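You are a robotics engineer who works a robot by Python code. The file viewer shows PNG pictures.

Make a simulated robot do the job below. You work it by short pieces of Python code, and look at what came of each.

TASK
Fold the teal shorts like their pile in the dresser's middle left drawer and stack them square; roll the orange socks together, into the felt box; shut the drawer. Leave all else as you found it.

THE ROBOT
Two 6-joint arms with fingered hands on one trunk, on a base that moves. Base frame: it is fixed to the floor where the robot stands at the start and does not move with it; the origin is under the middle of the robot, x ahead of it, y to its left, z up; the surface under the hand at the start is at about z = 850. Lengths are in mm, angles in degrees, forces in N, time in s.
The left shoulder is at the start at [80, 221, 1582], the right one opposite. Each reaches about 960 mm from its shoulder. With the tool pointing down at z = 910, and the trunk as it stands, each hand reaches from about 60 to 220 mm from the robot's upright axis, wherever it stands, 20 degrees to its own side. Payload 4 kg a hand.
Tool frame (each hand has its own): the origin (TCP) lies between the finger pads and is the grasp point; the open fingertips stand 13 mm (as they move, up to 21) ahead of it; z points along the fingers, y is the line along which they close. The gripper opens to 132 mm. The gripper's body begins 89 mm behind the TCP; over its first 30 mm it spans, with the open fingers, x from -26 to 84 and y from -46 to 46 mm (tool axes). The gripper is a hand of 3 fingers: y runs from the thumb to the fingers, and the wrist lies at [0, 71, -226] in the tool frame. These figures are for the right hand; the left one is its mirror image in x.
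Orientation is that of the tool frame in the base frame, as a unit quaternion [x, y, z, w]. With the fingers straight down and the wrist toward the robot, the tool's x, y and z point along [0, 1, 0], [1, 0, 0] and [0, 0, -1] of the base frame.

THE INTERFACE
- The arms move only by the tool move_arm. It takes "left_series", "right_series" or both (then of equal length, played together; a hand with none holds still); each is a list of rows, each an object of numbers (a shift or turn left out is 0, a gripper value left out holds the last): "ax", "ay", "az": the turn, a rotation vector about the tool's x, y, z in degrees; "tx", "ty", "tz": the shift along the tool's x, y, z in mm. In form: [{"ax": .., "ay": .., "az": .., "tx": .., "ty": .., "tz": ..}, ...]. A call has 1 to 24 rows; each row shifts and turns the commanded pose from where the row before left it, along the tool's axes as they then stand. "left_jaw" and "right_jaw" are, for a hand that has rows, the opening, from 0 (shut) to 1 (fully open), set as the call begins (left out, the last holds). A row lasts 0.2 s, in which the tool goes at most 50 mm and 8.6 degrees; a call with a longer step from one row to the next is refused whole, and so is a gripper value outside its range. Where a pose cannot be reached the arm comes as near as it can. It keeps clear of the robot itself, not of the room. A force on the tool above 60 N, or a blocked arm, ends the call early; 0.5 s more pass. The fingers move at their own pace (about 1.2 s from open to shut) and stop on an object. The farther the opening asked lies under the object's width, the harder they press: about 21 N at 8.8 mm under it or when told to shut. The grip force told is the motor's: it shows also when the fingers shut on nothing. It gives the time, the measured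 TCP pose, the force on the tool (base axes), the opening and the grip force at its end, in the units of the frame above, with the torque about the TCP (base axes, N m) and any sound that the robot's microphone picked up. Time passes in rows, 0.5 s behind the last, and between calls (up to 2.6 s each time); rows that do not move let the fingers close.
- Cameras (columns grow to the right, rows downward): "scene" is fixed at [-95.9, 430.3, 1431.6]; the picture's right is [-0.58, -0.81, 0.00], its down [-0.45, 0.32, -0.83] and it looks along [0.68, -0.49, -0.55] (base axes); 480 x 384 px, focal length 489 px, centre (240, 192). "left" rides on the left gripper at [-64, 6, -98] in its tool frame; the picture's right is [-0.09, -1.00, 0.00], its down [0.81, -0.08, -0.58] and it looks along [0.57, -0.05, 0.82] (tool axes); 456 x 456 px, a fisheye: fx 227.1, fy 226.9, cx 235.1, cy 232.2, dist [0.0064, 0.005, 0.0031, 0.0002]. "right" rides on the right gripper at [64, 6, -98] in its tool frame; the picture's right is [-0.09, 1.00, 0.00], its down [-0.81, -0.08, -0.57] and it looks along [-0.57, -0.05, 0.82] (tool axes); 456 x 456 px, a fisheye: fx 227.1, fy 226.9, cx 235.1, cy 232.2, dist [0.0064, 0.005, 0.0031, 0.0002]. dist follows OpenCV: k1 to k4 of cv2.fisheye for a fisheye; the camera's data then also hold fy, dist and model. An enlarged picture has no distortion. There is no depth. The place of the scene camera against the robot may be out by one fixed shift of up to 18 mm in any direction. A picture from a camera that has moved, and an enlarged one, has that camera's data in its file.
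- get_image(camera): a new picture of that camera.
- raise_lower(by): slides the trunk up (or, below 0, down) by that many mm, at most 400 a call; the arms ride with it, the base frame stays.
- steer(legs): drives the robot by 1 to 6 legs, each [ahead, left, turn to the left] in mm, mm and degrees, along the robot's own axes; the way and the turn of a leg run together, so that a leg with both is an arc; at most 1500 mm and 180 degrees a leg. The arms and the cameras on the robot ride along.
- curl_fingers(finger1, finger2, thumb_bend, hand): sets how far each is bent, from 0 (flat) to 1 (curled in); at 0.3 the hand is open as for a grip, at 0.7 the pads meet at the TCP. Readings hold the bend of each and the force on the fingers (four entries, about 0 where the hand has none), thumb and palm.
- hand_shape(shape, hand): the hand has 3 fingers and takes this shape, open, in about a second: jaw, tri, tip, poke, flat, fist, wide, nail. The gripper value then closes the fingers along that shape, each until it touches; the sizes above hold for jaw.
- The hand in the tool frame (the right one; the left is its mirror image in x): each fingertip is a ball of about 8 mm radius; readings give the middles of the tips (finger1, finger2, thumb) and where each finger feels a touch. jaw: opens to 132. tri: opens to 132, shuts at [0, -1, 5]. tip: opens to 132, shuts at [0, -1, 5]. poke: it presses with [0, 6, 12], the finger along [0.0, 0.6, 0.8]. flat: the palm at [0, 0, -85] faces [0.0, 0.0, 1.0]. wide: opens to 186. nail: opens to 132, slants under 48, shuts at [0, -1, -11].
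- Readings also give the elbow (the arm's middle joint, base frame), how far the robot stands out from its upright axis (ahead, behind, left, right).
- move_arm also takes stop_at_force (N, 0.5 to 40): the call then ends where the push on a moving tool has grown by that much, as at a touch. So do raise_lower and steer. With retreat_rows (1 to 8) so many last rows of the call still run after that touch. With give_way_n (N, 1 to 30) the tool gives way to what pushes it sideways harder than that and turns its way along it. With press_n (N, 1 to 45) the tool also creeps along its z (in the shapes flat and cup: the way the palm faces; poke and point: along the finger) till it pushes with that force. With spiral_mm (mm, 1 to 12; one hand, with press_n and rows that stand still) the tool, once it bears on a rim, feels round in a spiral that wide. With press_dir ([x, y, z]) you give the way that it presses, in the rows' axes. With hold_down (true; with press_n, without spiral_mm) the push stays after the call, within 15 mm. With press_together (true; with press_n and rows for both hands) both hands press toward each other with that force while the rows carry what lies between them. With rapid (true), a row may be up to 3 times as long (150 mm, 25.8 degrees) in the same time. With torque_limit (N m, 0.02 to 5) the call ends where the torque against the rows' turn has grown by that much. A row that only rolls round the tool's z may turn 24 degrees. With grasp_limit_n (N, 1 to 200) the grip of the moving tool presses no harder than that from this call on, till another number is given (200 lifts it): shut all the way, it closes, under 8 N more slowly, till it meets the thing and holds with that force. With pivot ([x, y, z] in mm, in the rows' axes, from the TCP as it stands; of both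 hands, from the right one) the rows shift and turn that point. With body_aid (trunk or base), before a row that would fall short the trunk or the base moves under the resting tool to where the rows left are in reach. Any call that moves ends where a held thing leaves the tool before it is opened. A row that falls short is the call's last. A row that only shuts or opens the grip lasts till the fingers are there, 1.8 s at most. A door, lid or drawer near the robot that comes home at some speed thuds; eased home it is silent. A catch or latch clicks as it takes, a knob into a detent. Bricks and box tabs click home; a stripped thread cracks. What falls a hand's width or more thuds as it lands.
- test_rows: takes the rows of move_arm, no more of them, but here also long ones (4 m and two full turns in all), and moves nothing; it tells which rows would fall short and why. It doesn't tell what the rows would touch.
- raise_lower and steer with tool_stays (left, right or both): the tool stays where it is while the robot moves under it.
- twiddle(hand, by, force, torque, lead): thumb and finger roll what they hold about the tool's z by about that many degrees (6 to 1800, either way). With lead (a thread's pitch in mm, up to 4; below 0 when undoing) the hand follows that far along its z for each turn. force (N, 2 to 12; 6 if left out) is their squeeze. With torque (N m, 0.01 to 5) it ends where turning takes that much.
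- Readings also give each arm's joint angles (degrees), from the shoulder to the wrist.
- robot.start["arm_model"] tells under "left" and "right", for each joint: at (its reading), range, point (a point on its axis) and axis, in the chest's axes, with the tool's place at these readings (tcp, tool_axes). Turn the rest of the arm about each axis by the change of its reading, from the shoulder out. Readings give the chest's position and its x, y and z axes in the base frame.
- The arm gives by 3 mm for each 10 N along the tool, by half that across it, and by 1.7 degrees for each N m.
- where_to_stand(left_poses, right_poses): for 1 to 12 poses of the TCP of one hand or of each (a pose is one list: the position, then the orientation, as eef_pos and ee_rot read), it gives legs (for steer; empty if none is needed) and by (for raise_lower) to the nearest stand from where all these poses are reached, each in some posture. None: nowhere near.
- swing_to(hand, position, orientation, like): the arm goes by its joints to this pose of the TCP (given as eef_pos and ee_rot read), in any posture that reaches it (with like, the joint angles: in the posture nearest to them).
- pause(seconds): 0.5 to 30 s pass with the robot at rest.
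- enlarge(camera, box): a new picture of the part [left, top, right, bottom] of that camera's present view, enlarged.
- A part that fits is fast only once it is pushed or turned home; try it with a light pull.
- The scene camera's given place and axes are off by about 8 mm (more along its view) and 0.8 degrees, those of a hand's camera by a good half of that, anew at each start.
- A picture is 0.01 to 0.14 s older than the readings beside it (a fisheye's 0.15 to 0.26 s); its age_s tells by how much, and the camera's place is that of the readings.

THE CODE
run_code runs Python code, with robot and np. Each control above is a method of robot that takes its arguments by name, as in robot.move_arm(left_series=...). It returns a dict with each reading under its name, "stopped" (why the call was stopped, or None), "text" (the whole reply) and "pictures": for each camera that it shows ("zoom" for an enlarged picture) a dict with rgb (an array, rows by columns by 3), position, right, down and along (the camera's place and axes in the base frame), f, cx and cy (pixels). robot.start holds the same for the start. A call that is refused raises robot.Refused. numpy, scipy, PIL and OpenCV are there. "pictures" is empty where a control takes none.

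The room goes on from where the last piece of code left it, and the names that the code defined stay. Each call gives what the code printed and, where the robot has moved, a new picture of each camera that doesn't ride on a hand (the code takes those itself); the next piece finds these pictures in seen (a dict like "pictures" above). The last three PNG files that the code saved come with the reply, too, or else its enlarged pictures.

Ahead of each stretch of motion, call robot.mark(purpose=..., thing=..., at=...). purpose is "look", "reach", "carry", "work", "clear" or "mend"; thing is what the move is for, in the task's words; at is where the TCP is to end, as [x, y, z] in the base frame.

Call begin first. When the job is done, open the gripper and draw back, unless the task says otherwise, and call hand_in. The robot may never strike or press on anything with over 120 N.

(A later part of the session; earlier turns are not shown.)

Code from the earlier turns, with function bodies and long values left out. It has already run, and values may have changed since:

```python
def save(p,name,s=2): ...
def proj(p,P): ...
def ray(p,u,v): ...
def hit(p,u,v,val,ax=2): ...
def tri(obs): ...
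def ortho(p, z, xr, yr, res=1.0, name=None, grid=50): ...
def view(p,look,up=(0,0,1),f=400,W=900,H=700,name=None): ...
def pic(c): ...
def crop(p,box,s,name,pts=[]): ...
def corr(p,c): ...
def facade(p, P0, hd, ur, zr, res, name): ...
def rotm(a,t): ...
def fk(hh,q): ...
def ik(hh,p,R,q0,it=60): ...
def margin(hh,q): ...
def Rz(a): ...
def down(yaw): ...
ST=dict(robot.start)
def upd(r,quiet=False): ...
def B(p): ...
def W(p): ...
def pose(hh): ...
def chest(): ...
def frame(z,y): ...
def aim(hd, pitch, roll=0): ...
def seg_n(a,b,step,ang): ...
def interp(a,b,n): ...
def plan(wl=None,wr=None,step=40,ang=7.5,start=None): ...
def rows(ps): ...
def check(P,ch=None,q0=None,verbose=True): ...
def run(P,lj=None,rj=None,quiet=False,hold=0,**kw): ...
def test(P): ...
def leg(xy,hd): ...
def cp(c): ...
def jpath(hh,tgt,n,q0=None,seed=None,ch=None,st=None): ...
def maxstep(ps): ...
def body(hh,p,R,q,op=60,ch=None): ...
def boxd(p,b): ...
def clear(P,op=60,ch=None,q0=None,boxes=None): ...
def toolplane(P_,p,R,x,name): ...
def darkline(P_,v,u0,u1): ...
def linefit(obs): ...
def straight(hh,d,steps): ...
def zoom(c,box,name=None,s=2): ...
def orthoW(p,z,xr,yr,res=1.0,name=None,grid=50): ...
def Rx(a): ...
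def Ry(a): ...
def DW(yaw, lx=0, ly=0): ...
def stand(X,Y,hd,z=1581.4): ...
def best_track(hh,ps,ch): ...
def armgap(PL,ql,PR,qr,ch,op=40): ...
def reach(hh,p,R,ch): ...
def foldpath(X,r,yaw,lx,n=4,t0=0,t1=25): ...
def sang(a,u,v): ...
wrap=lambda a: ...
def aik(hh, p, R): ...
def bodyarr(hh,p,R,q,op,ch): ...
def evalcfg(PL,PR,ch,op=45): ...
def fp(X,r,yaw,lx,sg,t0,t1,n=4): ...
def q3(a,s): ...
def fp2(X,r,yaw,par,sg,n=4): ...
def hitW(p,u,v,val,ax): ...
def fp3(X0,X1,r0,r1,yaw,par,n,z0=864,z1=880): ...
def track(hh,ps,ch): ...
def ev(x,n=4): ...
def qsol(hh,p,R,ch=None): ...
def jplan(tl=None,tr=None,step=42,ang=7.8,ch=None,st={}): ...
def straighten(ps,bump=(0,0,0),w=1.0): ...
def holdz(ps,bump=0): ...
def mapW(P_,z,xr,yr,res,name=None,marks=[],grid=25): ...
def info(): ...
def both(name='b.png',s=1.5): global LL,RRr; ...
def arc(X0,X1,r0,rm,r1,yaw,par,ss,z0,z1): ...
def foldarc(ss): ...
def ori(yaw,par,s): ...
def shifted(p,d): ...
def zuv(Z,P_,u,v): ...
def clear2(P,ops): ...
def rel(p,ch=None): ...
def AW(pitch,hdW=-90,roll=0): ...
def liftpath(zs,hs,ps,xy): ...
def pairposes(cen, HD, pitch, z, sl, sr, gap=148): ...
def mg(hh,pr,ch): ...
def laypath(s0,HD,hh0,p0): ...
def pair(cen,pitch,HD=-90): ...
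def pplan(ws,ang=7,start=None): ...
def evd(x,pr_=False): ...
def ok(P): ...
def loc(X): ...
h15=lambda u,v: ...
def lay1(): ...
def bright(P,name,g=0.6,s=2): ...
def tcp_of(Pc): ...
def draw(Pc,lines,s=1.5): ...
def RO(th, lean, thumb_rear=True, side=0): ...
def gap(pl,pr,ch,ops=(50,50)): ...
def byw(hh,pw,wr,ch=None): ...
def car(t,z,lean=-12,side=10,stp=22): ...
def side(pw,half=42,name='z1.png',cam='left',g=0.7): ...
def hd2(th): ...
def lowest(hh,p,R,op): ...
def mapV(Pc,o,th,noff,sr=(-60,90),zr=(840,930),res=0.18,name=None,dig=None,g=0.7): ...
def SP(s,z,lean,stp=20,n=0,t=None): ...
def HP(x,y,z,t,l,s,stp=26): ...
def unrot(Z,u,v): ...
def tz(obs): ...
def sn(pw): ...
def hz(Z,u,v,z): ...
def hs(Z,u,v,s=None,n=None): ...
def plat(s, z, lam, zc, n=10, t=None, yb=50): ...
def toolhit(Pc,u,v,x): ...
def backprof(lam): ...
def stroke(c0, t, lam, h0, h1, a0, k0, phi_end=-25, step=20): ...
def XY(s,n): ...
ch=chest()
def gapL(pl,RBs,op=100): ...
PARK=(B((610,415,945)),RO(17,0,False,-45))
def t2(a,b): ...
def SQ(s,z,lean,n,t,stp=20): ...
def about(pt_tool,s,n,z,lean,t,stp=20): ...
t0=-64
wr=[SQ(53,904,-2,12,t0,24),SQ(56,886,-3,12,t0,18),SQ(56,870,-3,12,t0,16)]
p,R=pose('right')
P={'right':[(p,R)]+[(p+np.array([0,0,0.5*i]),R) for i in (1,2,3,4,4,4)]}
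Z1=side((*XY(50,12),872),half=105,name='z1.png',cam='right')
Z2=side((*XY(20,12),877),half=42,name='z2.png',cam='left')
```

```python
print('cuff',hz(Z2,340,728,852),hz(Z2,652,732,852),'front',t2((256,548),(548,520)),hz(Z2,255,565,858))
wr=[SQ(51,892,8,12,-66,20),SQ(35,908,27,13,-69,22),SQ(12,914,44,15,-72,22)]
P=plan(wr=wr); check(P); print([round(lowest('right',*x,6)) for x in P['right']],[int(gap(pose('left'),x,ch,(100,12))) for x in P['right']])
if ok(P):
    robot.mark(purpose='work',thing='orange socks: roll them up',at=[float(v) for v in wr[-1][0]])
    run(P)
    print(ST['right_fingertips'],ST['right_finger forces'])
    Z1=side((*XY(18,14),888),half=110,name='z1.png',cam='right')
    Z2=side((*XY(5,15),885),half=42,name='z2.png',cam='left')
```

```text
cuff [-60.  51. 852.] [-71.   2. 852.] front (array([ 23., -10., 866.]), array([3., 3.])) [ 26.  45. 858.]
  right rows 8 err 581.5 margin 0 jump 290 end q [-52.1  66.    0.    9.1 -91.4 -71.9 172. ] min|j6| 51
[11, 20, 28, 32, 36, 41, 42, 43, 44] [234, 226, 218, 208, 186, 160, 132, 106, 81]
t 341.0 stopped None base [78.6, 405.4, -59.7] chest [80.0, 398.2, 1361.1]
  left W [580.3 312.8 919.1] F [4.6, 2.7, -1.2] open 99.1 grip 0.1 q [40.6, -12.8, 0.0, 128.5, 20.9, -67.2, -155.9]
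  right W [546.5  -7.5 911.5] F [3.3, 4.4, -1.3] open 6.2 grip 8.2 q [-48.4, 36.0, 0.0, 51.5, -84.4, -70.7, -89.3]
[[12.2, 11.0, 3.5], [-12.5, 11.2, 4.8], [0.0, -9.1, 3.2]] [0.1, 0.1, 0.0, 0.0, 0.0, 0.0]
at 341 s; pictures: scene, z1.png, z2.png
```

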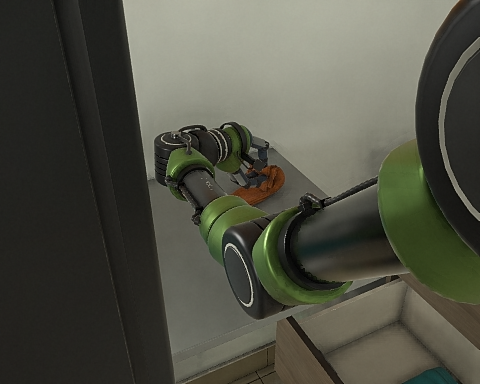

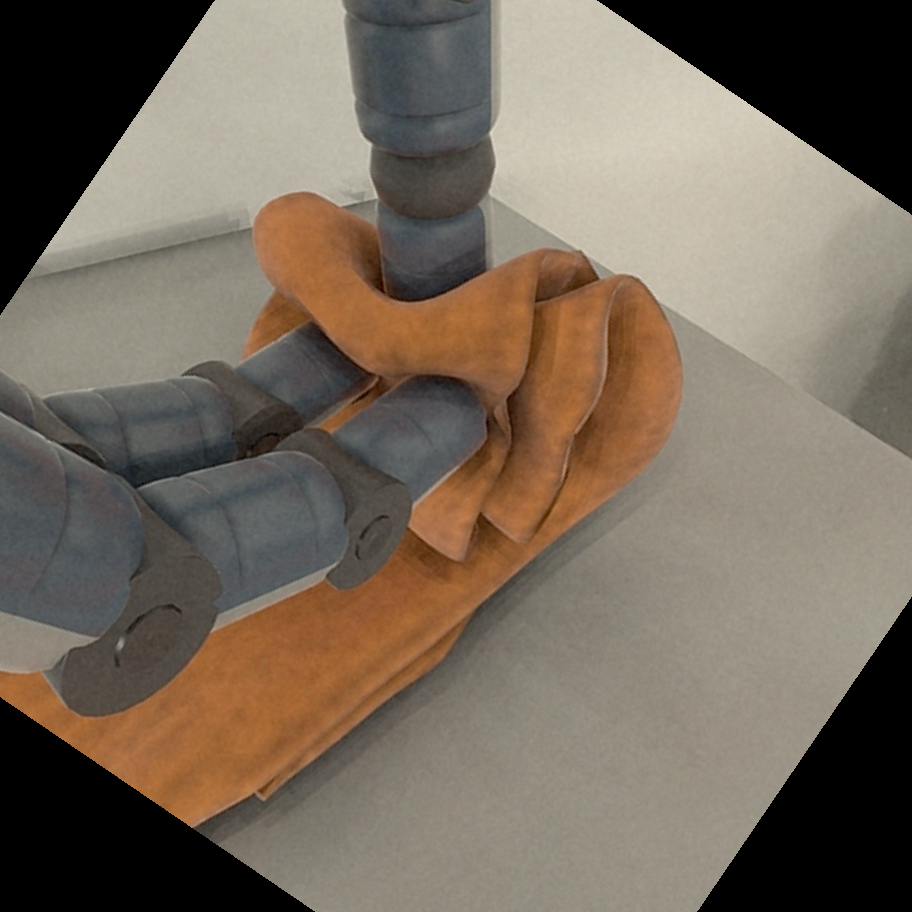

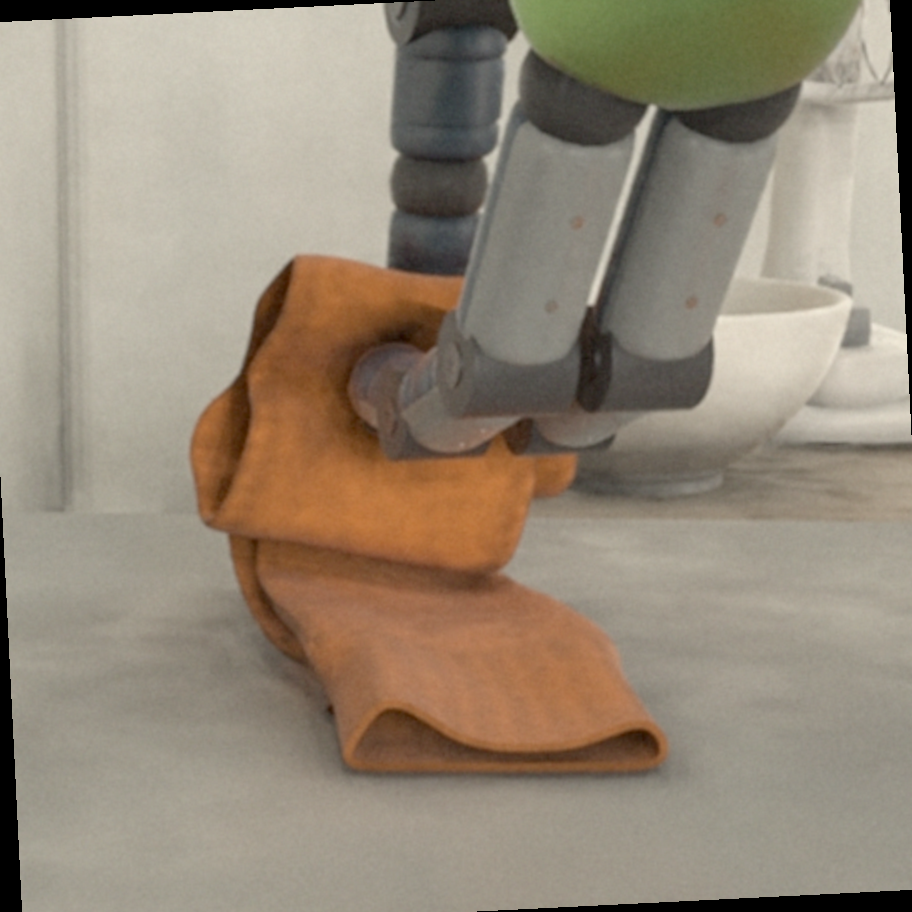

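```python
print('lip near',t2((460,558),(500,570)),'s1 lip near',t2((525,540),(565,492)),'lip far',[hs(Z2,205,520,s=s) for s in (0,10,20)])
print('cuff',hz(Z2,347,763,852),hz(Z2,663,763,852),'s2 cuff near',hz(Z1,260,797,852),'far',hz(Z2,330,709,852))
print('strand ground',hz(Z2,290,652,852),[hz(Z1,*uv,856) for uv in ((450,650),(480,605))],[hs(Z1,*uv,n=-18) for uv in ((540,550),(650,465),(682,380),(630,277))])
```

```text
lip near (array([ 12.,  -1., 866.]), array([0.7, 0.7])) s1 lip near (array([ 12., -13., 880.]), array([0.9, 0.9])) lip far [array([  0.,  59., 879.]), array([ 10.,  57., 877.]), array([ 20.,  55., 875.])]
cuff [-61.  49. 852.] [-70.  -1. 852.] s2 cuff near [-36.  -2. 852.] far [-31.  43. 852.]
strand ground [  7.  41. 852.] [array([  2.,  -7., 856.]), array([ 13.,  -5., 856.])] [array([  8., -18., 887.]), array([ 43., -18., 881.]), array([ 47., -18., 899.]), array([ 19., -18., 930.])]
at 341 s; pictures: none, as the robot has not moved
```

```python
wr=[SQ(-7,908,54,14,-74,20),SQ(-17,898,48,14,-75,16),SQ(-19,889,34,14,-76,16),SQ(-19,885,20,14,-76,16)]
P=plan(wr=wr); check(P); print([round(lowest('right',*x,6)) for x in P['right']],[int(gap(pose('left'),x,ch,(100,12))) for x in P['right']])
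if ok(P):
    robot.mark(purpose='work',thing='orange socks: roll them up',at=[float(v) for v in wr[-1][0]])
    run(P)
    print(ST['right_fingertips'],ST['right_finger forces'])
    Z1=side((*XY(0,14),876),half=110,name='z1.png',cam='right')
    Z2=side((*XY(-10,18),880),half=42,name='z2.png',cam='left')
```

```text
right rows 7 err 0.1 margin 37 jump 8 end q [ -45.6   40.8    0.    50.6  -58.3  -75.2 -100.5] min|j6| 70
[42, 38, 33, 26, 25, 21, 20, 19] [80, 56, 33, 35, 52, 73, 98, 125]
t 343.1 stopped None base [78.6, 405.4, -59.7] chest [80.0, 398.2, 1361.1]
  left W [580.3 313.  919.1] F [4.5, 2.5, -1.2] open 99.1 grip 0.0 q [40.7, -12.8, 0.0, 128.5, 20.9, -67.2, -155.9]
  right W [538.8  22.  884.7] F [3.0, 4.6, -1.6] open 4.4 grip 3.7 q [-45.9, 40.1, 0.0, 52.0, -58.6, -75.9, -100.8]
[[12.5, 12.6, 5.3], [-12.4, 12.0, 5.5], [0.2, -8.5, 4.5]] [0.0, 0.1, 0.1, 0.1, 0.1, 0.1]
at 343 s; pictures: scene, z1.png, z2.png
```

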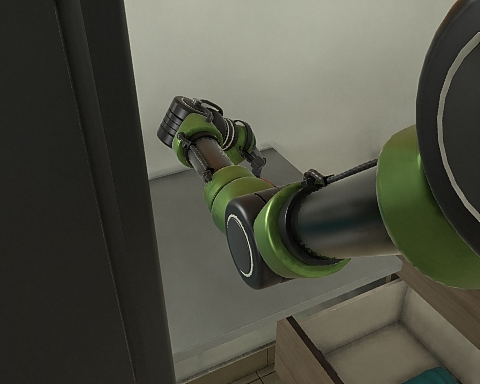

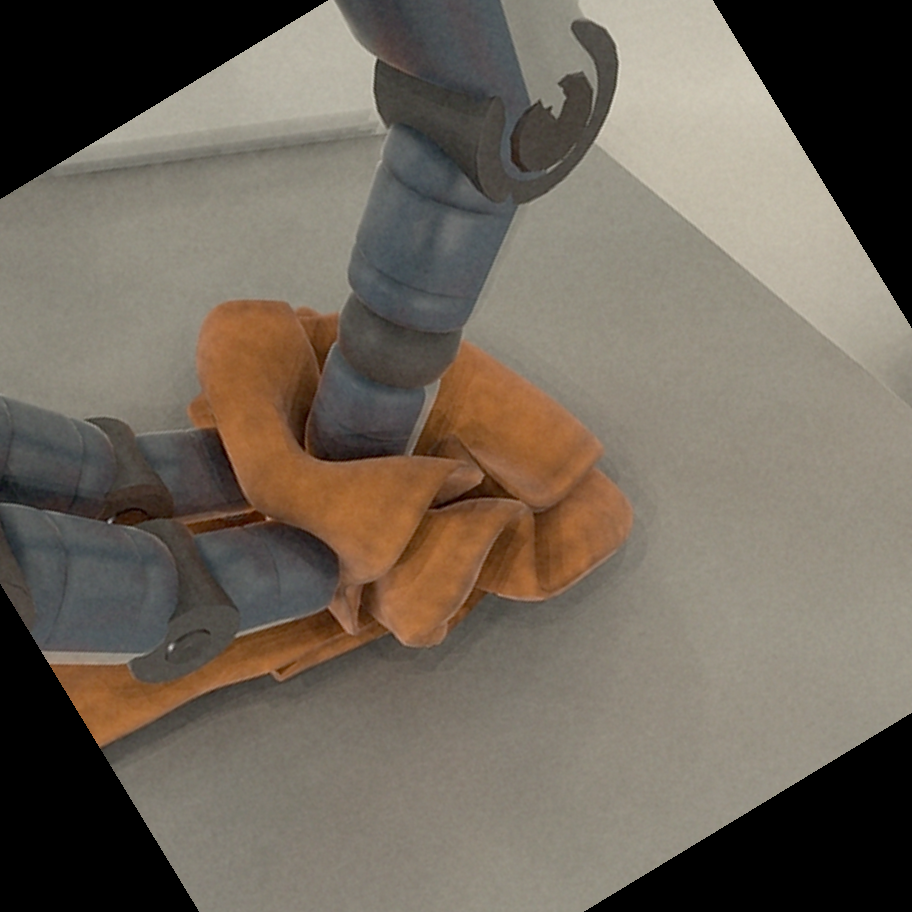

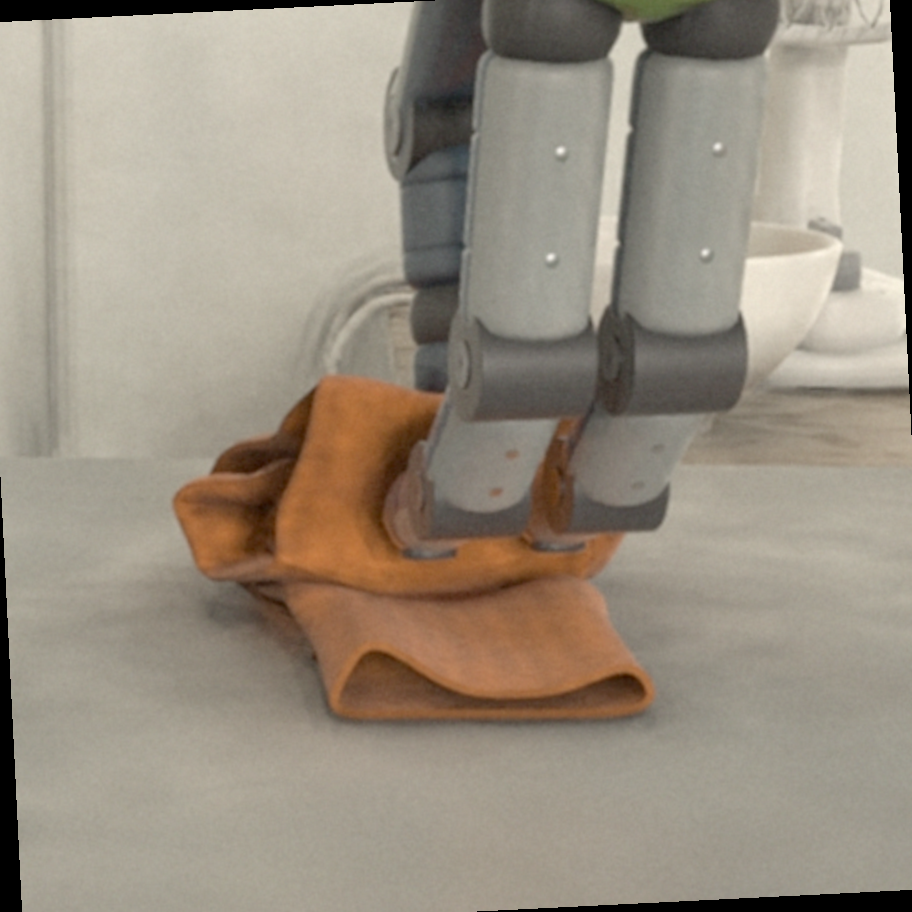

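```python
print('corner',[hz(Z1,355,632,z) for z in (860,868)],'s1',[hz(Z1,420,645,z) for z in (860,868)],'rear',[hz(Z1,632,515,z) for z in (860,868)],hz(Z1,602,450,868),'far piece',t2((305,310),(178,495)))
wr=[SQ(-33,889,11,15,-76,14),SQ(-56,892,5,16,-76,13)]
P=plan(wr=wr); check(P)
for x in P['right']: print([sn(W(x[0]+x[1]@np.array(v))) for v in ((0,38,5),(0,-39,4))],int(gap(pose('left'),x,ch,(100,60))))
if ok(P):
    robot.mark(purpose='work',thing='orange socks: roll them up',at=[float(v) for v in wr[-1][0]])
    run(P,rj=60/132,grasp_limit_n=200)
    print(ST['right_fingertips'],ST['right_finger forces'])
    Z1=side((*XY(-10,16),873),half=110,name='z1.png',cam='right')
    Z2=side((*XY(-15,20),878),half=42,name='z2.png',cam='left')
```

```text
corner [array([-21.,  -5., 860.]), array([-24.,  -8., 868.])] s1 [array([-13., -12., 860.]), array([-17., -15., 868.])] rear [array([ 39., -12., 860.]), array([ 32., -15., 868.])] [ 39.  -1. 868.] far piece (array([  9.,  60., 873.]), array([0.6, 0.6]))
  right rows 4 err 0.1 margin 34 jump 5 end q [ -44.2   42.     0.    54.7  -42.3  -81.3 -108.7] min|j6| 75
[array([-53.,  15., 867.]), array([ 19.,  13., 894.])] 124
[array([-61.,  15., 872.]), array([ 13.,  14., 893.])] 136
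[array([-69.,  16., 877.]), array([  6.,  14., 893.])] 148
[array([-81.,  16., 880.]), array([ -5.,  15., 892.])] 149
[array([-93.,  17., 884.]), array([-17.,  15., 891.])] 152
t 344.4 stopped None base [78.6, 405.4, -59.7] chest [80.0, 398.3, 1361.1]
  left W [580.3 313.  919.1] F [4.7, 2.6, -1.3] open 99.1 grip 0.1 q [40.7, -12.8, 0.0, 128.5, 20.9, -67.2, -155.9]
  right W [531.   57.9 892.7] F [2.9, 4.4, -2.5] open 60.0 grip 0.0 q [-44.4, 41.1, 0.0, 56.8, -42.3, -82.0, -109.4]
[[12.2, 38.4, 4.7], [-11.6, 37.8, 5.5], [0.8, -39.4, 3.9]] [0.0, 0.0, 0.0, 0.1, 0.0, 0.0]
at 344 s; pictures: scene, z1.png, z2.png
```

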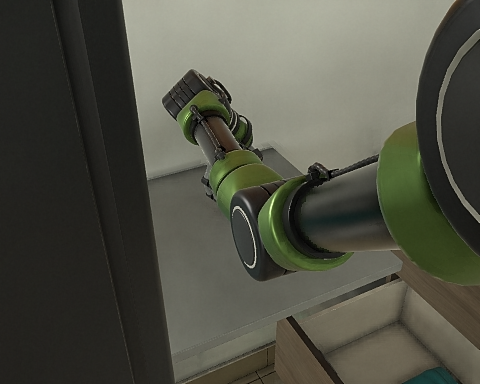

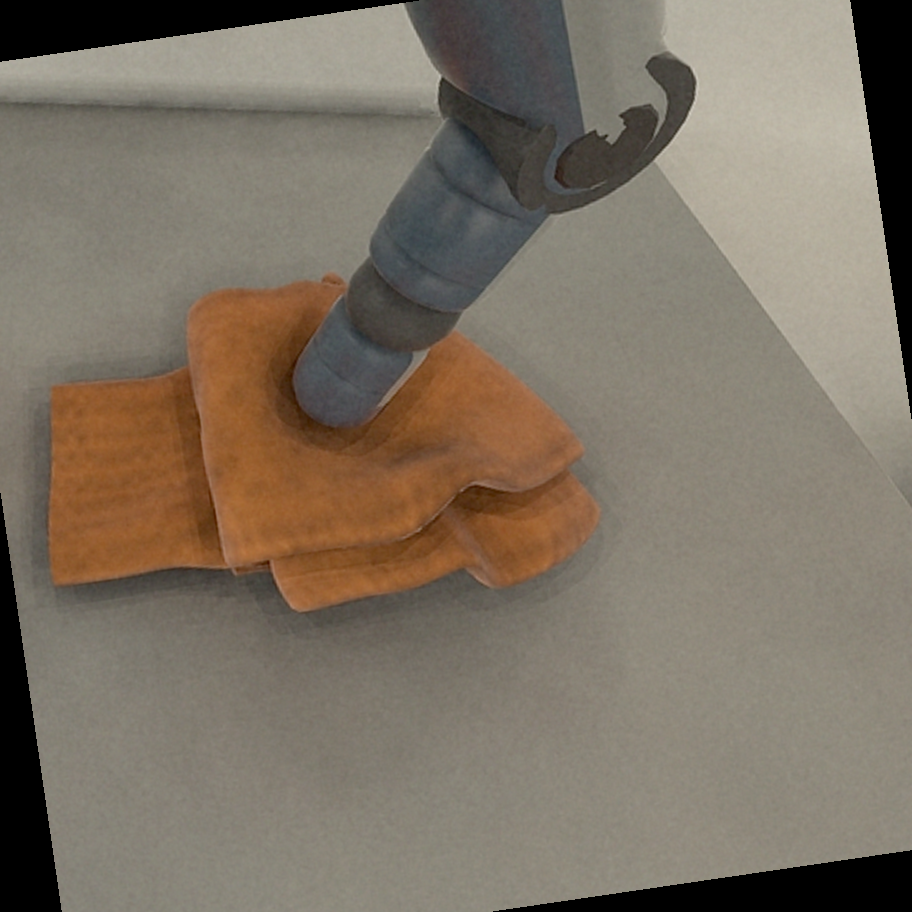

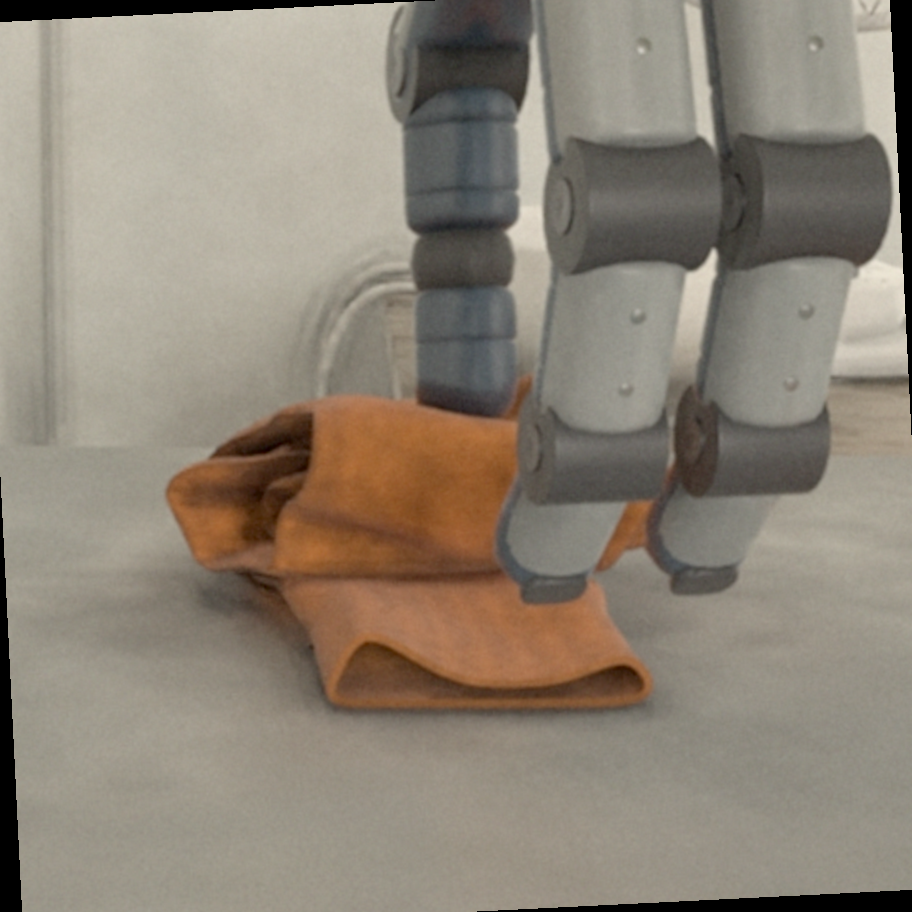

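```python
print('front',[hz(Z1,*uv,868) for uv in ((228,565),(190,320))],'cuff',[hz(Z1,*uv,856) for uv in ((55,583),(52,387))],'rear',[hz(Z1,*uv,868) for uv in ((583,452),(450,332),(600,515))])
wr=[SQ(-52,912,2,16,-75,22),SQ(-15,922,-2,16,-70,38),SQ(5,920,-3,16,-67,30)]
P=plan(wr=wr); check(P)
if ok(P):
    robot.mark(purpose='reach',thing='orange socks: pinch the back of the roll',at=[float(v) for v in SQ(20,876,-6,16,-66)[0]])
    run(P)
    Z1=side((*XY(-5,16),872),half=85,name='z1.png',cam='right')
    Z2=side((*XY(-15,20),878),half=42,name='z2.png',cam='left')
```

```text
front [array([-42.,  -6., 868.]), array([-31.,  59., 868.])] cuff [array([-76.,   3., 856.]), array([-68.,  55., 856.])] rear [array([ 43.,   2., 868.]), array([ 32.,  40., 868.]), array([ 37., -13., 868.])]
  right rows 4 err 0.1 margin 32 jump 4 end q [ -36.2   49.2    0.    47.7  -30.   -75.  -124.2] min|j6| 75
t 345.8 stopped None base [78.6, 405.4, -59.7] chest [80.1, 397.8, 1361.1]
  left W [580.3 313.  919.1] F [4.6, 2.8, -1.2] open 99.1 grip 0.1 q [40.7, -12.9, 0.0, 128.6, 21.0, -67.2, -155.9]
  right W [546.3  -0.5 920.3] F [2.7, 4.8, -2.6] open 60.0 grip 0.1 q [-36.5, 48.0, 0.0, 50.3, -30.1, -76.4, -124.5]
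at 346 s; pictures: scene, z1.png, z2.png
```

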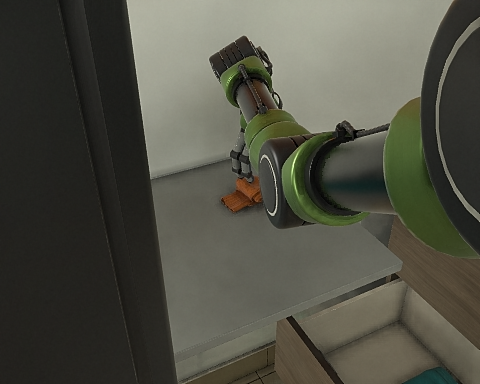

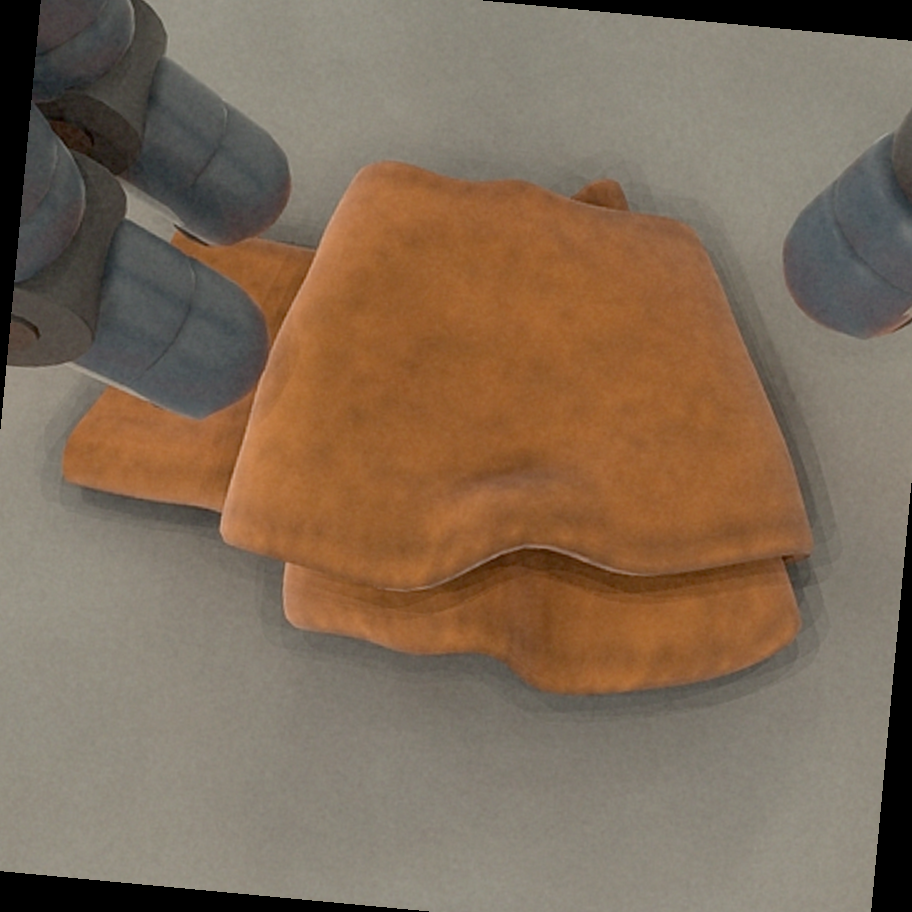

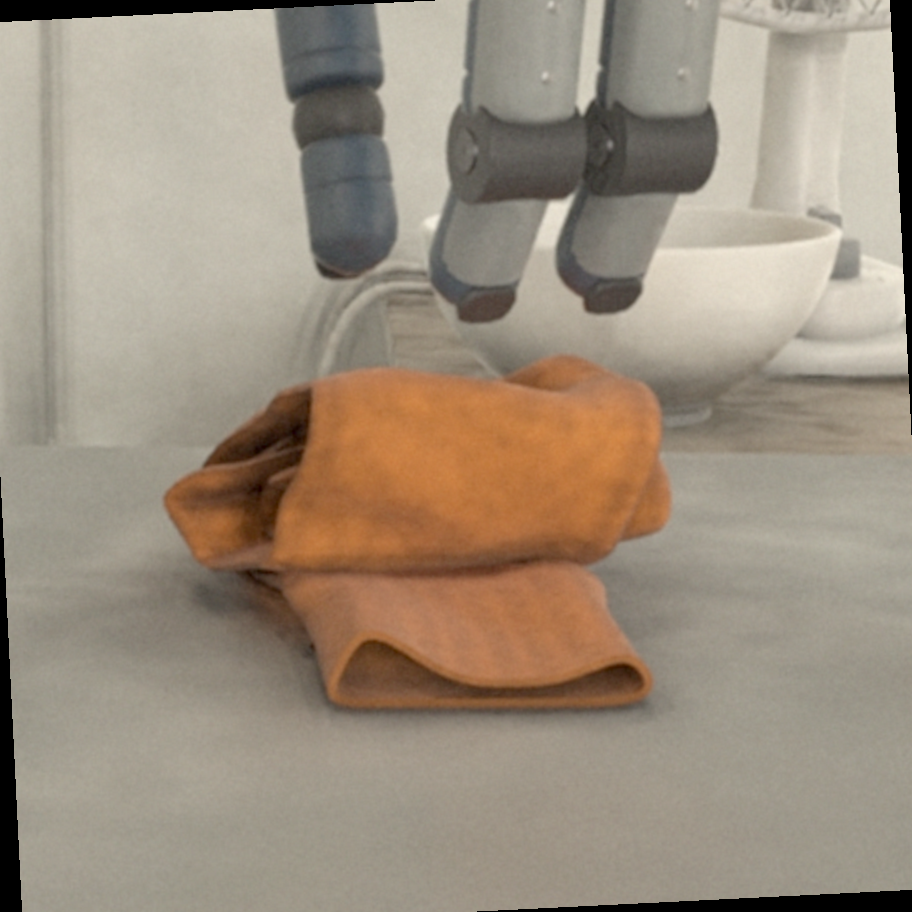

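```python
print('front near',t2((223,530),(657,420)),'front far top',t2((370,167),(315,383)),'inner far',t2((608,182),(165,497)),'ridge near',t2((528,546),(565,356)))
print('front edge',[[hz(Z1,*uv,z) for uv in ((223,530),(270,360),(330,230))] for z in (875,885)])
print('rear edge',[[hz(Z1,*uv,z) for uv in ((700,240),(765,390),(810,550),(800,625))] for z in (862,870)])
print('s1 near end',[hz(Z1,*uv,868) for uv in ((288,620),(570,692))],'front bottom',[hz(Z2,*uv,860) for uv in ((278,565),(430,573),(600,555))])
print('cuff',hz(Z2,332,698,852),hz(Z2,650,698,852),hz(Z1,66,475,855))
```

```text
front near (array([-32., -14., 890.]), array([1.4, 1.4])) front far top (array([-23.,  43., 896.]), array([0., 0.])) inner far (array([ 14.,  62., 870.]), array([1.5, 1.5])) ridge near (array([  7., -12., 894.]), array([1.1, 1.1]))
front edge [[array([-36.,  -8., 875.]), array([-37.,  19., 875.]), array([-33.,  44., 875.])], [array([-33., -11., 885.]), array([-33.,  14., 885.]), array([-30.,  38., 885.])]]
rear edge [[array([ 32.,  58., 862.]), array([ 43.,  29., 862.]), array([ 50.,   3., 862.]), array([ 48.,  -8., 862.])], [array([ 31.,  53., 870.]), array([ 42.,  25., 870.]), array([ 48.,   0., 870.]), array([ 46., -10., 870.])]]
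s1 near end [array([-26., -18., 868.]), array([ 15., -22., 868.])] front bottom [array([ -7.,  44., 860.]), array([-17.,  19., 860.]), array([-10., -16., 860.])]
cuff [-61.  49. 852.] [-70.  -1. 852.] [-71.   3. 855.]
at 346 s; pictures: none, as the robot has not moved
```

```python
t0=-68
wr=[SQ(23,908,-5,18,t0,24),SQ(27,892,-7,18,t0,17),SQ(27,874,-7,18,t0,18)]
P=plan(wr=wr); check(P); print([int(mg('right',x,ch)[0]) for x in P['right']])
for x in P['right']: print([sn(W(x[0]+x[1]@np.array(v))) for v in ((0,29,5),(0,-30,4))])
if ok(P):
    robot.mark(purpose='reach',thing='orange socks: pinch the back of the roll',at=[float(v) for v in wr[-1][0]])
    run(P,rj=42/132)
    print(ST['right_fingertips'],ST['right_finger forces'])
    Z1=side((*XY(15,18),868),half=110,name='z1.png',cam='right')
    Z2=side((*XY(-10,20),877),half=42,name='z2.png',cam='left')
```

```text
right rows 3 err 1.0 margin 12 jump 12 end q [ -33.7   62.5    0.    14.1  -30.1  -58.6 -116.2] min|j6| 59
[39, 34, 23, 7]
[array([-24.,  12., 917.]), array([ 34.,  20., 915.])]
[array([ -6.,  14., 906.]), array([ 52.,  22., 901.])]
[array([ -2.,  14., 891.]), array([ 56.,  22., 884.])]
[array([ -2.,  14., 873.]), array([ 56.,  22., 866.])]
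t 347.0 stopped None base [78.6, 405.4, -59.7] chest [79.8, 398.3, 1361.2]
  left W [579.9 313.3 919.2] F [4.6, 2.3, -1.2] open 99.1 grip 0.1 q [40.7, -12.9, 0.0, 128.6, 21.0, -67.2, -155.9]
  right W [555.6 -21.3 874.7] F [2.5, 5.1, 0.7] open 42.1 grip 0.1 q [-33.7, 59.6, 0.0, 20.6, -28.8, -61.6, -118.4]
[[11.8, 30.0, 5.5], [-12.5, 30.5, 5.6], [0.1, -30.5, 4.3]] [0.1, 0.0, 0.0, 0.1, 0.0, 0.1]
at 347 s; pictures: scene, z1.png, z2.png
```

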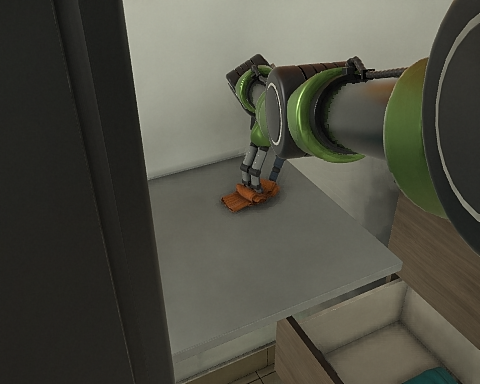

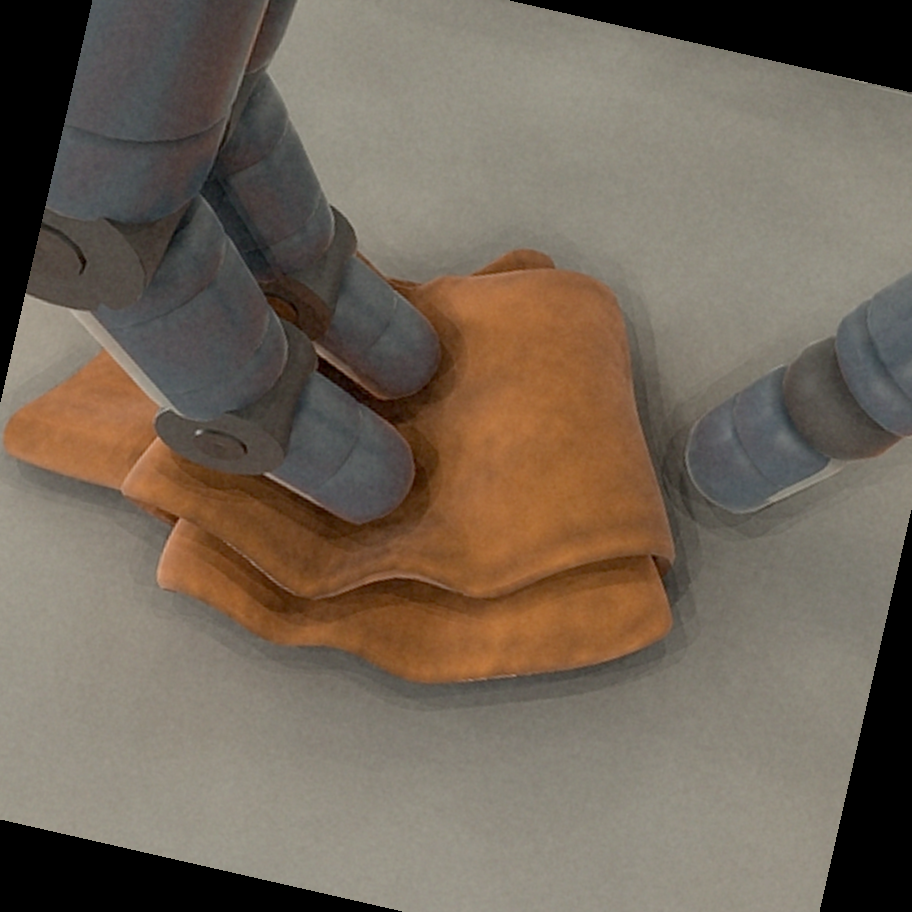

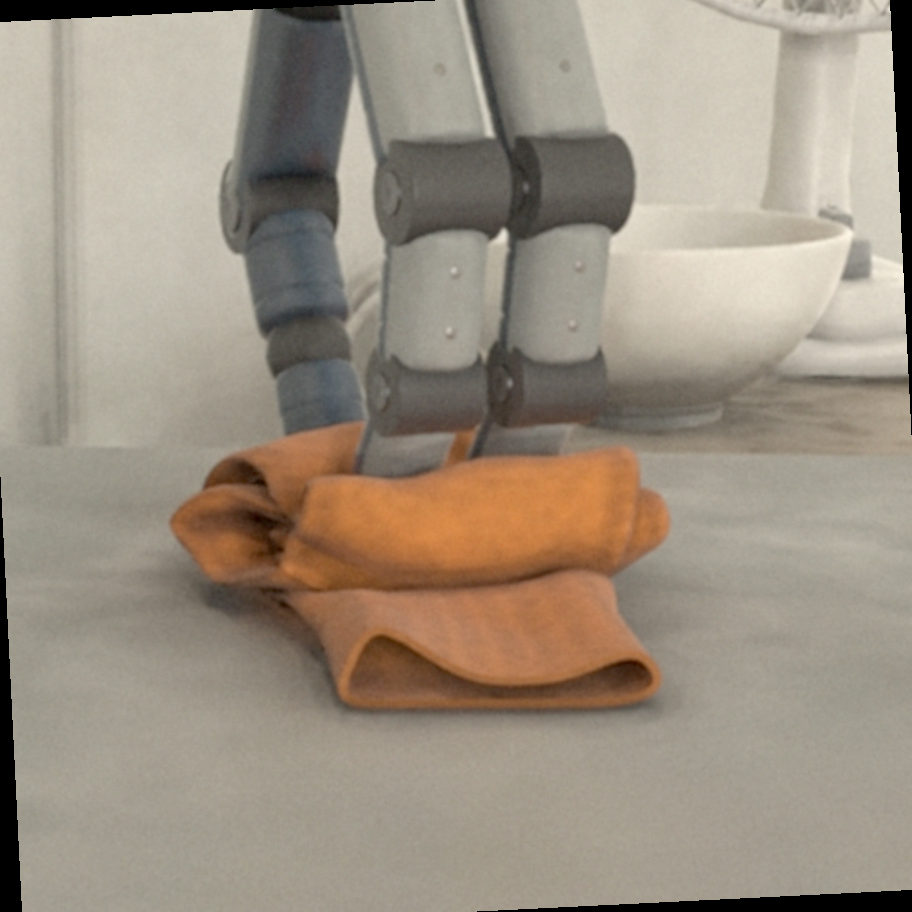

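```python
p,R=pose('right')
P={'right':[(p,R)]+[(p+np.array([0,0,0.5*i]),R) for i in (1,2,3,4,4,4)]}
robot.mark(purpose='work',thing='orange socks: roll them up',at=[float(v) for v in P['right'][-1][0]])
run(P,rj=3/132,grasp_limit_n=12)
print(ST['right_fingertips'],ST['right_finger forces'])
Z1=side((*XY(20,18),872),half=110,name='z1.png',cam='right')
Z2=side((*XY(-5,20),877),half=42,name='z2.png',cam='left')
```

```text
t 349.3 stopped None base [78.6, 405.4, -59.7] chest [80.1, 398.0, 1361.1]
  left W [580.1 313.1 919.1] F [4.7, 2.0, -1.1] open 99.1 grip 0.1 q [40.7, -12.9, 0.0, 128.6, 21.0, -67.2, -155.9]
  right W [555.7 -21.4 875.3] F [2.4, 5.2, -1.3] open 4.4 grip 4.7 q [-33.7, 59.0, 0.0, 22.0, -28.7, -62.3, -118.8]
[[12.0, 12.0, 4.8], [-12.3, 12.2, 5.2], [-0.6, -8.1, 3.9]] [0.0, 0.0, 0.0, 0.0, 0.0, 0.1]
at 350 s; pictures: scene, z1.png, z2.png
```

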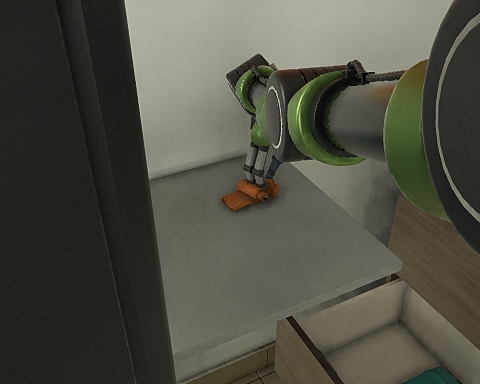

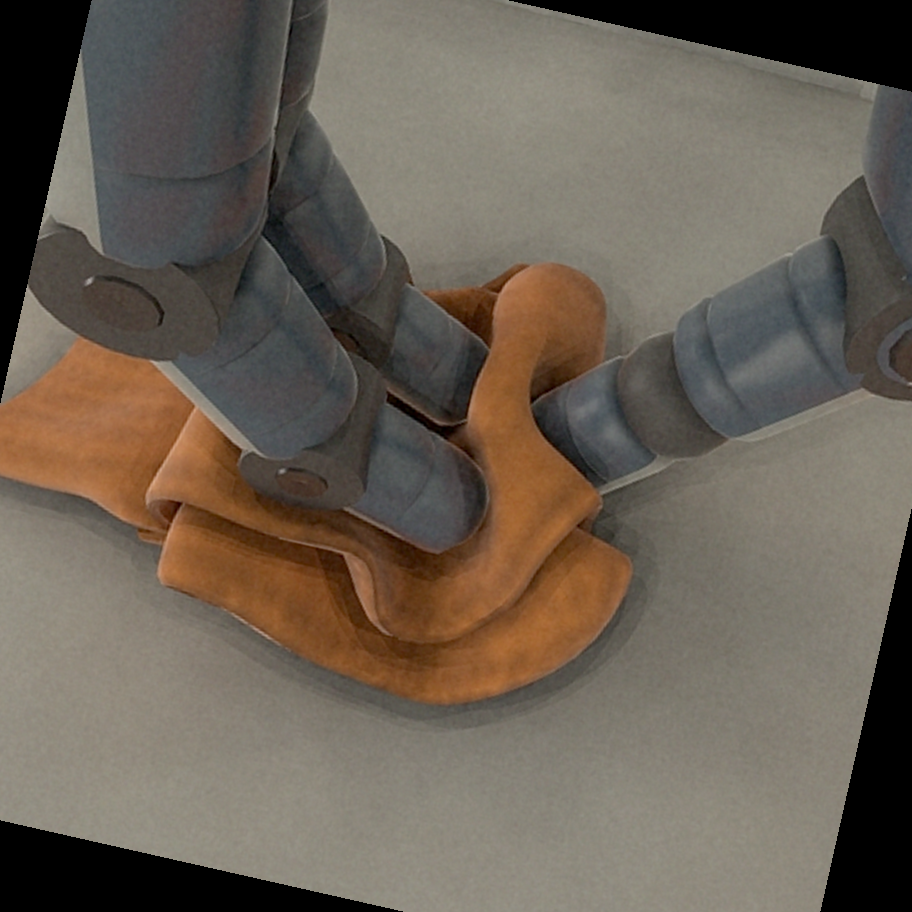

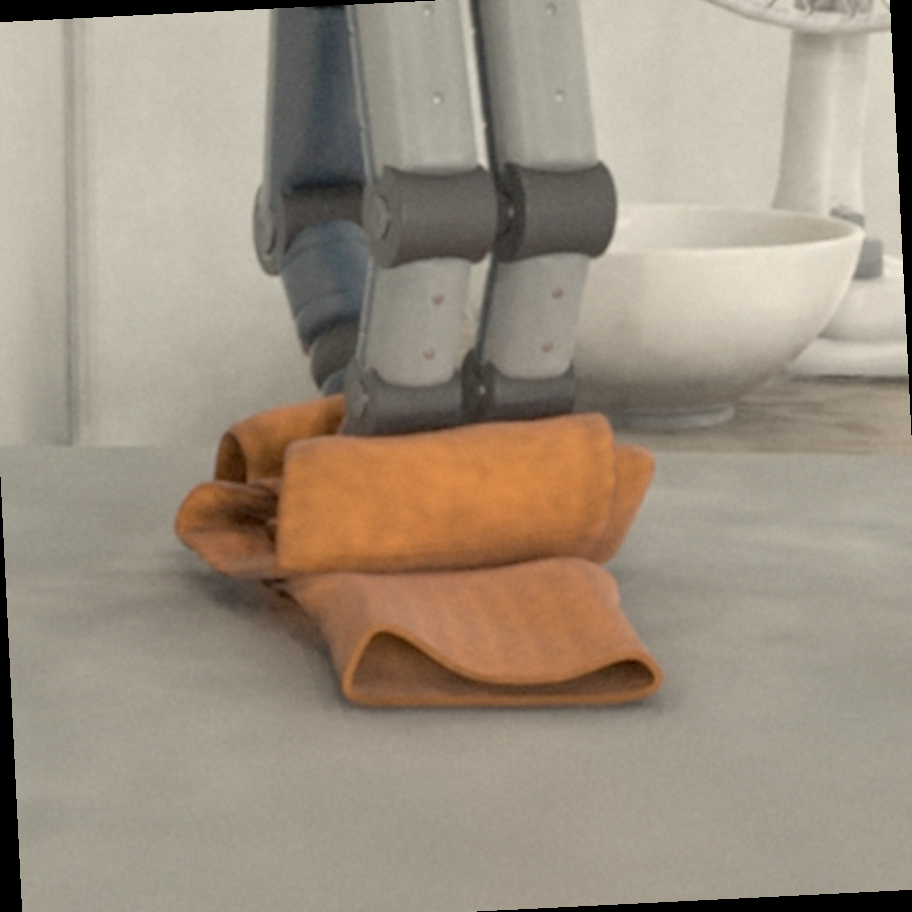

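```python
wr=[SQ(22,892,4,18,-69,18),SQ(11,905,16,18,-71,18)]
P=plan(wr=wr); check(P); print([round(lowest('right',*x,6)) for x in P['right']])
if ok(P):
    robot.mark(purpose='work',thing='orange socks: roll them up',at=[float(v) for v in wr[-1][0]])
    run(P,rj=0)
    print(ST['right_fingertips'],ST['right_finger forces'])
    Z1=side((*XY(0,18),880),half=110,name='z1.png',cam='right')
    Z2=side((*XY(-10,20),882),half=42,name='z2.png',cam='left')
```

```text
right rows 4 err 636.8 margin 0 jump 277 end q [-43.4  60.8   0.   25.3 -54.1 -64.5 172. ] min|j6| 56
[12, 21, 28, 34, 39]
t 351.0 stopped None base [78.6, 405.4, -59.7] chest [80.1, 398.2, 1361.1]
  left W [580.3 312.9 919. ] F [4.7, 2.7, -0.8] open 99.1 grip 0.1 q [40.7, -12.8, 0.0, 128.5, 20.9, -67.2, -155.9]
  right W [549.4  -5.6 905.6] F [3.3, 4.7, -1.9] open 4.6 grip 11.8 q [-41.9, 41.4, 0.0, 54.7, -51.4, -71.9, -110.6]
[[12.4, 11.0, 5.2], [-12.4, 11.1, 5.2], [0.0, -7.5, 3.2]] [0.0, 0.0, 0.0, 0.0, 0.0, 0.0]
at 351 s; pictures: scene, z1.png, z2.png
```

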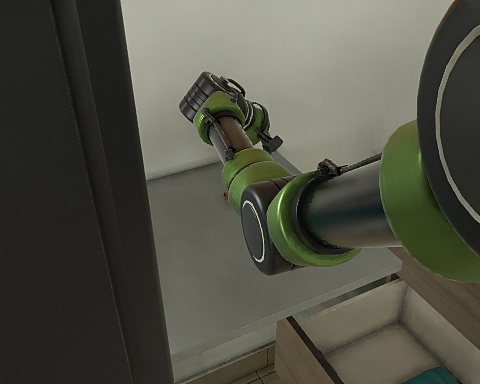

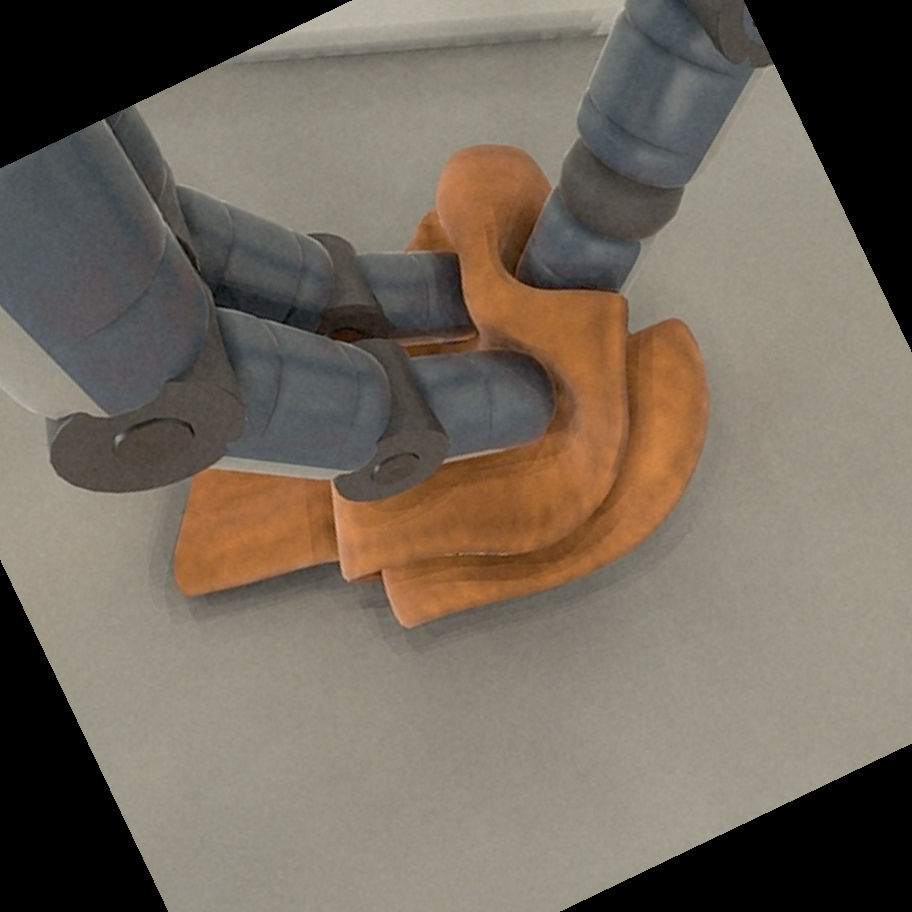

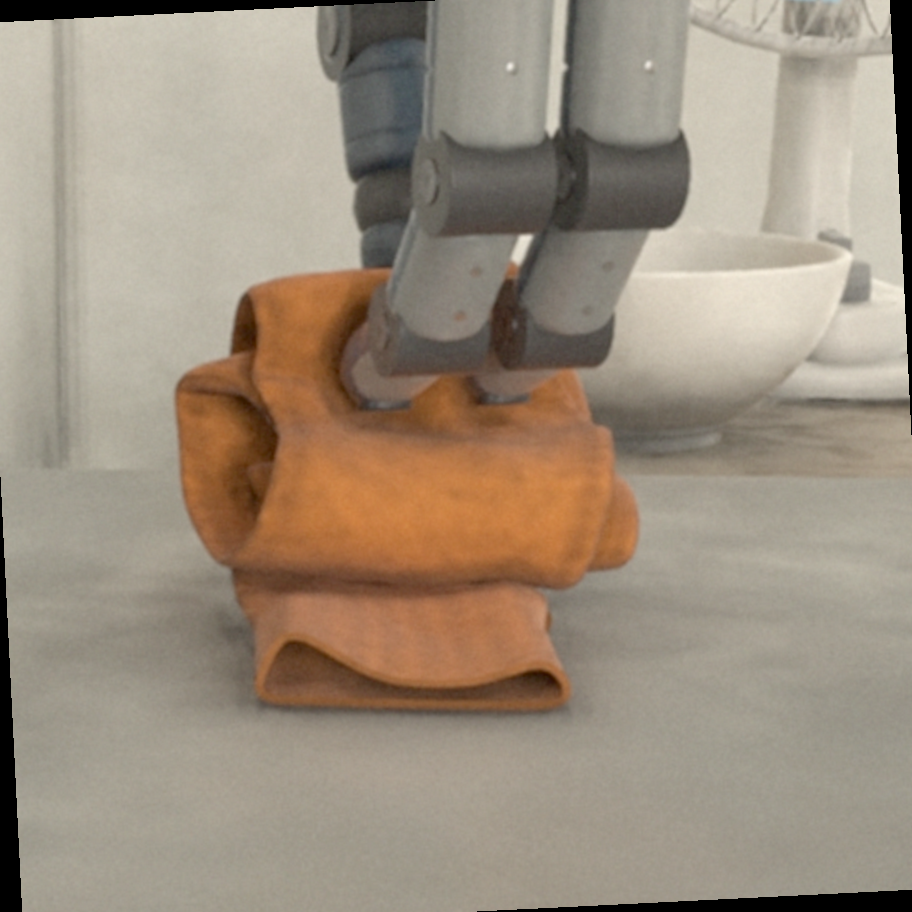

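```python
print('lip near',t2((348,578),(575,585)),'s1',t2((408,626),(625,565)),'cuff',hz(Z2,260,698,852),hz(Z2,567,700,852))
wr=[SQ(-4,917,34,20,-74,18),SQ(-28,920,54,23,-77,18)]
P=plan(wr=wr); print([round(lowest('right',*x,6)) for x in P['right']],[int(gap(pose('left'),x,ch,(100,12))) for x in P['right']])
wr2=[SQ(-46,912,58,24,-78,18),SQ(-58,898,48,25,-78,16),SQ(-60,889,34,25,-78,16),SQ(-60,886,20,25,-78,16)]
print([int(gap(pose('left'),x[:2],ch,(100,12))) for x in wr2],[int(gap(PARK,x[:2],ch,(100,12))) for x in wr2])
```

```text
lip near (array([-30.,   0., 865.]), array([0.7, 0.7])) s1 (array([-23., -12., 866.]), array([0.7, 0.7])) cuff [-47.  60. 852.] [-57.  10. 852.]
[40, 43, 46, 49, 49, 48, 45] [174, 149, 125, 99, 68, 38, 11]
[-15, -7, 36, 86] [59, 67, 104, 135]
at 351 s; pictures: none, as the robot has not moved
```

```python
PR=P['right']; PL=[pose('left')]+interp(pose('left'),PARK,4)+[PARK]*(len(PR)-5)
P={'left':PL,'right':PR}; check({'left':PL}); print([int(gap(a_,b_,ch,(100,12))) for a_,b_ in zip(PL,PR)])
if ok(P):
    robot.mark(purpose='work',thing='orange socks: roll them up',at=[float(v) for v in wr[-1][0]])
    run(P)
    print(ST['right_fingertips'],ST['right_finger forces'])
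    Z1=side((*XY(-22,22),890),half=120,name='z1.png',cam='right')
    Z2=side((*XY(-28,25),888),half=36,name='z2.png',cam='left')
```

```text
left rows 6 err 0.0 margin 15 jump 5 end q [  61.5  -13.1    0.   129.3   31.3  -67.7 -156.4] min|j6| 67
[174, 167, 158, 146, 133, 109, 84]
t 352.8 stopped None base [78.6, 405.4, -59.7] chest [79.9, 398.7, 1361.1]
  left W [609.6 415.4 945. ] F [4.2, 1.6, -0.8] open 99.1 grip 0.2 q [62.0, -13.6, 0.0, 130.0, 31.5, -67.9, -156.7]
  right W [544.5  33.4 919.6] F [3.8, 4.2, -1.0] open 4.4 grip 12.0 q [-54.3, 41.9, 0.0, 35.5, -95.9, -82.8, -76.7]
[[13.0, 10.8, 3.7], [-12.7, 10.8, 3.7], [0.0, -7.5, 3.2]] [0.1, 0.0, 0.0, 0.0, 0.1, 0.0]
at 354 s; pictures: scene, z1.png, z2.png
```

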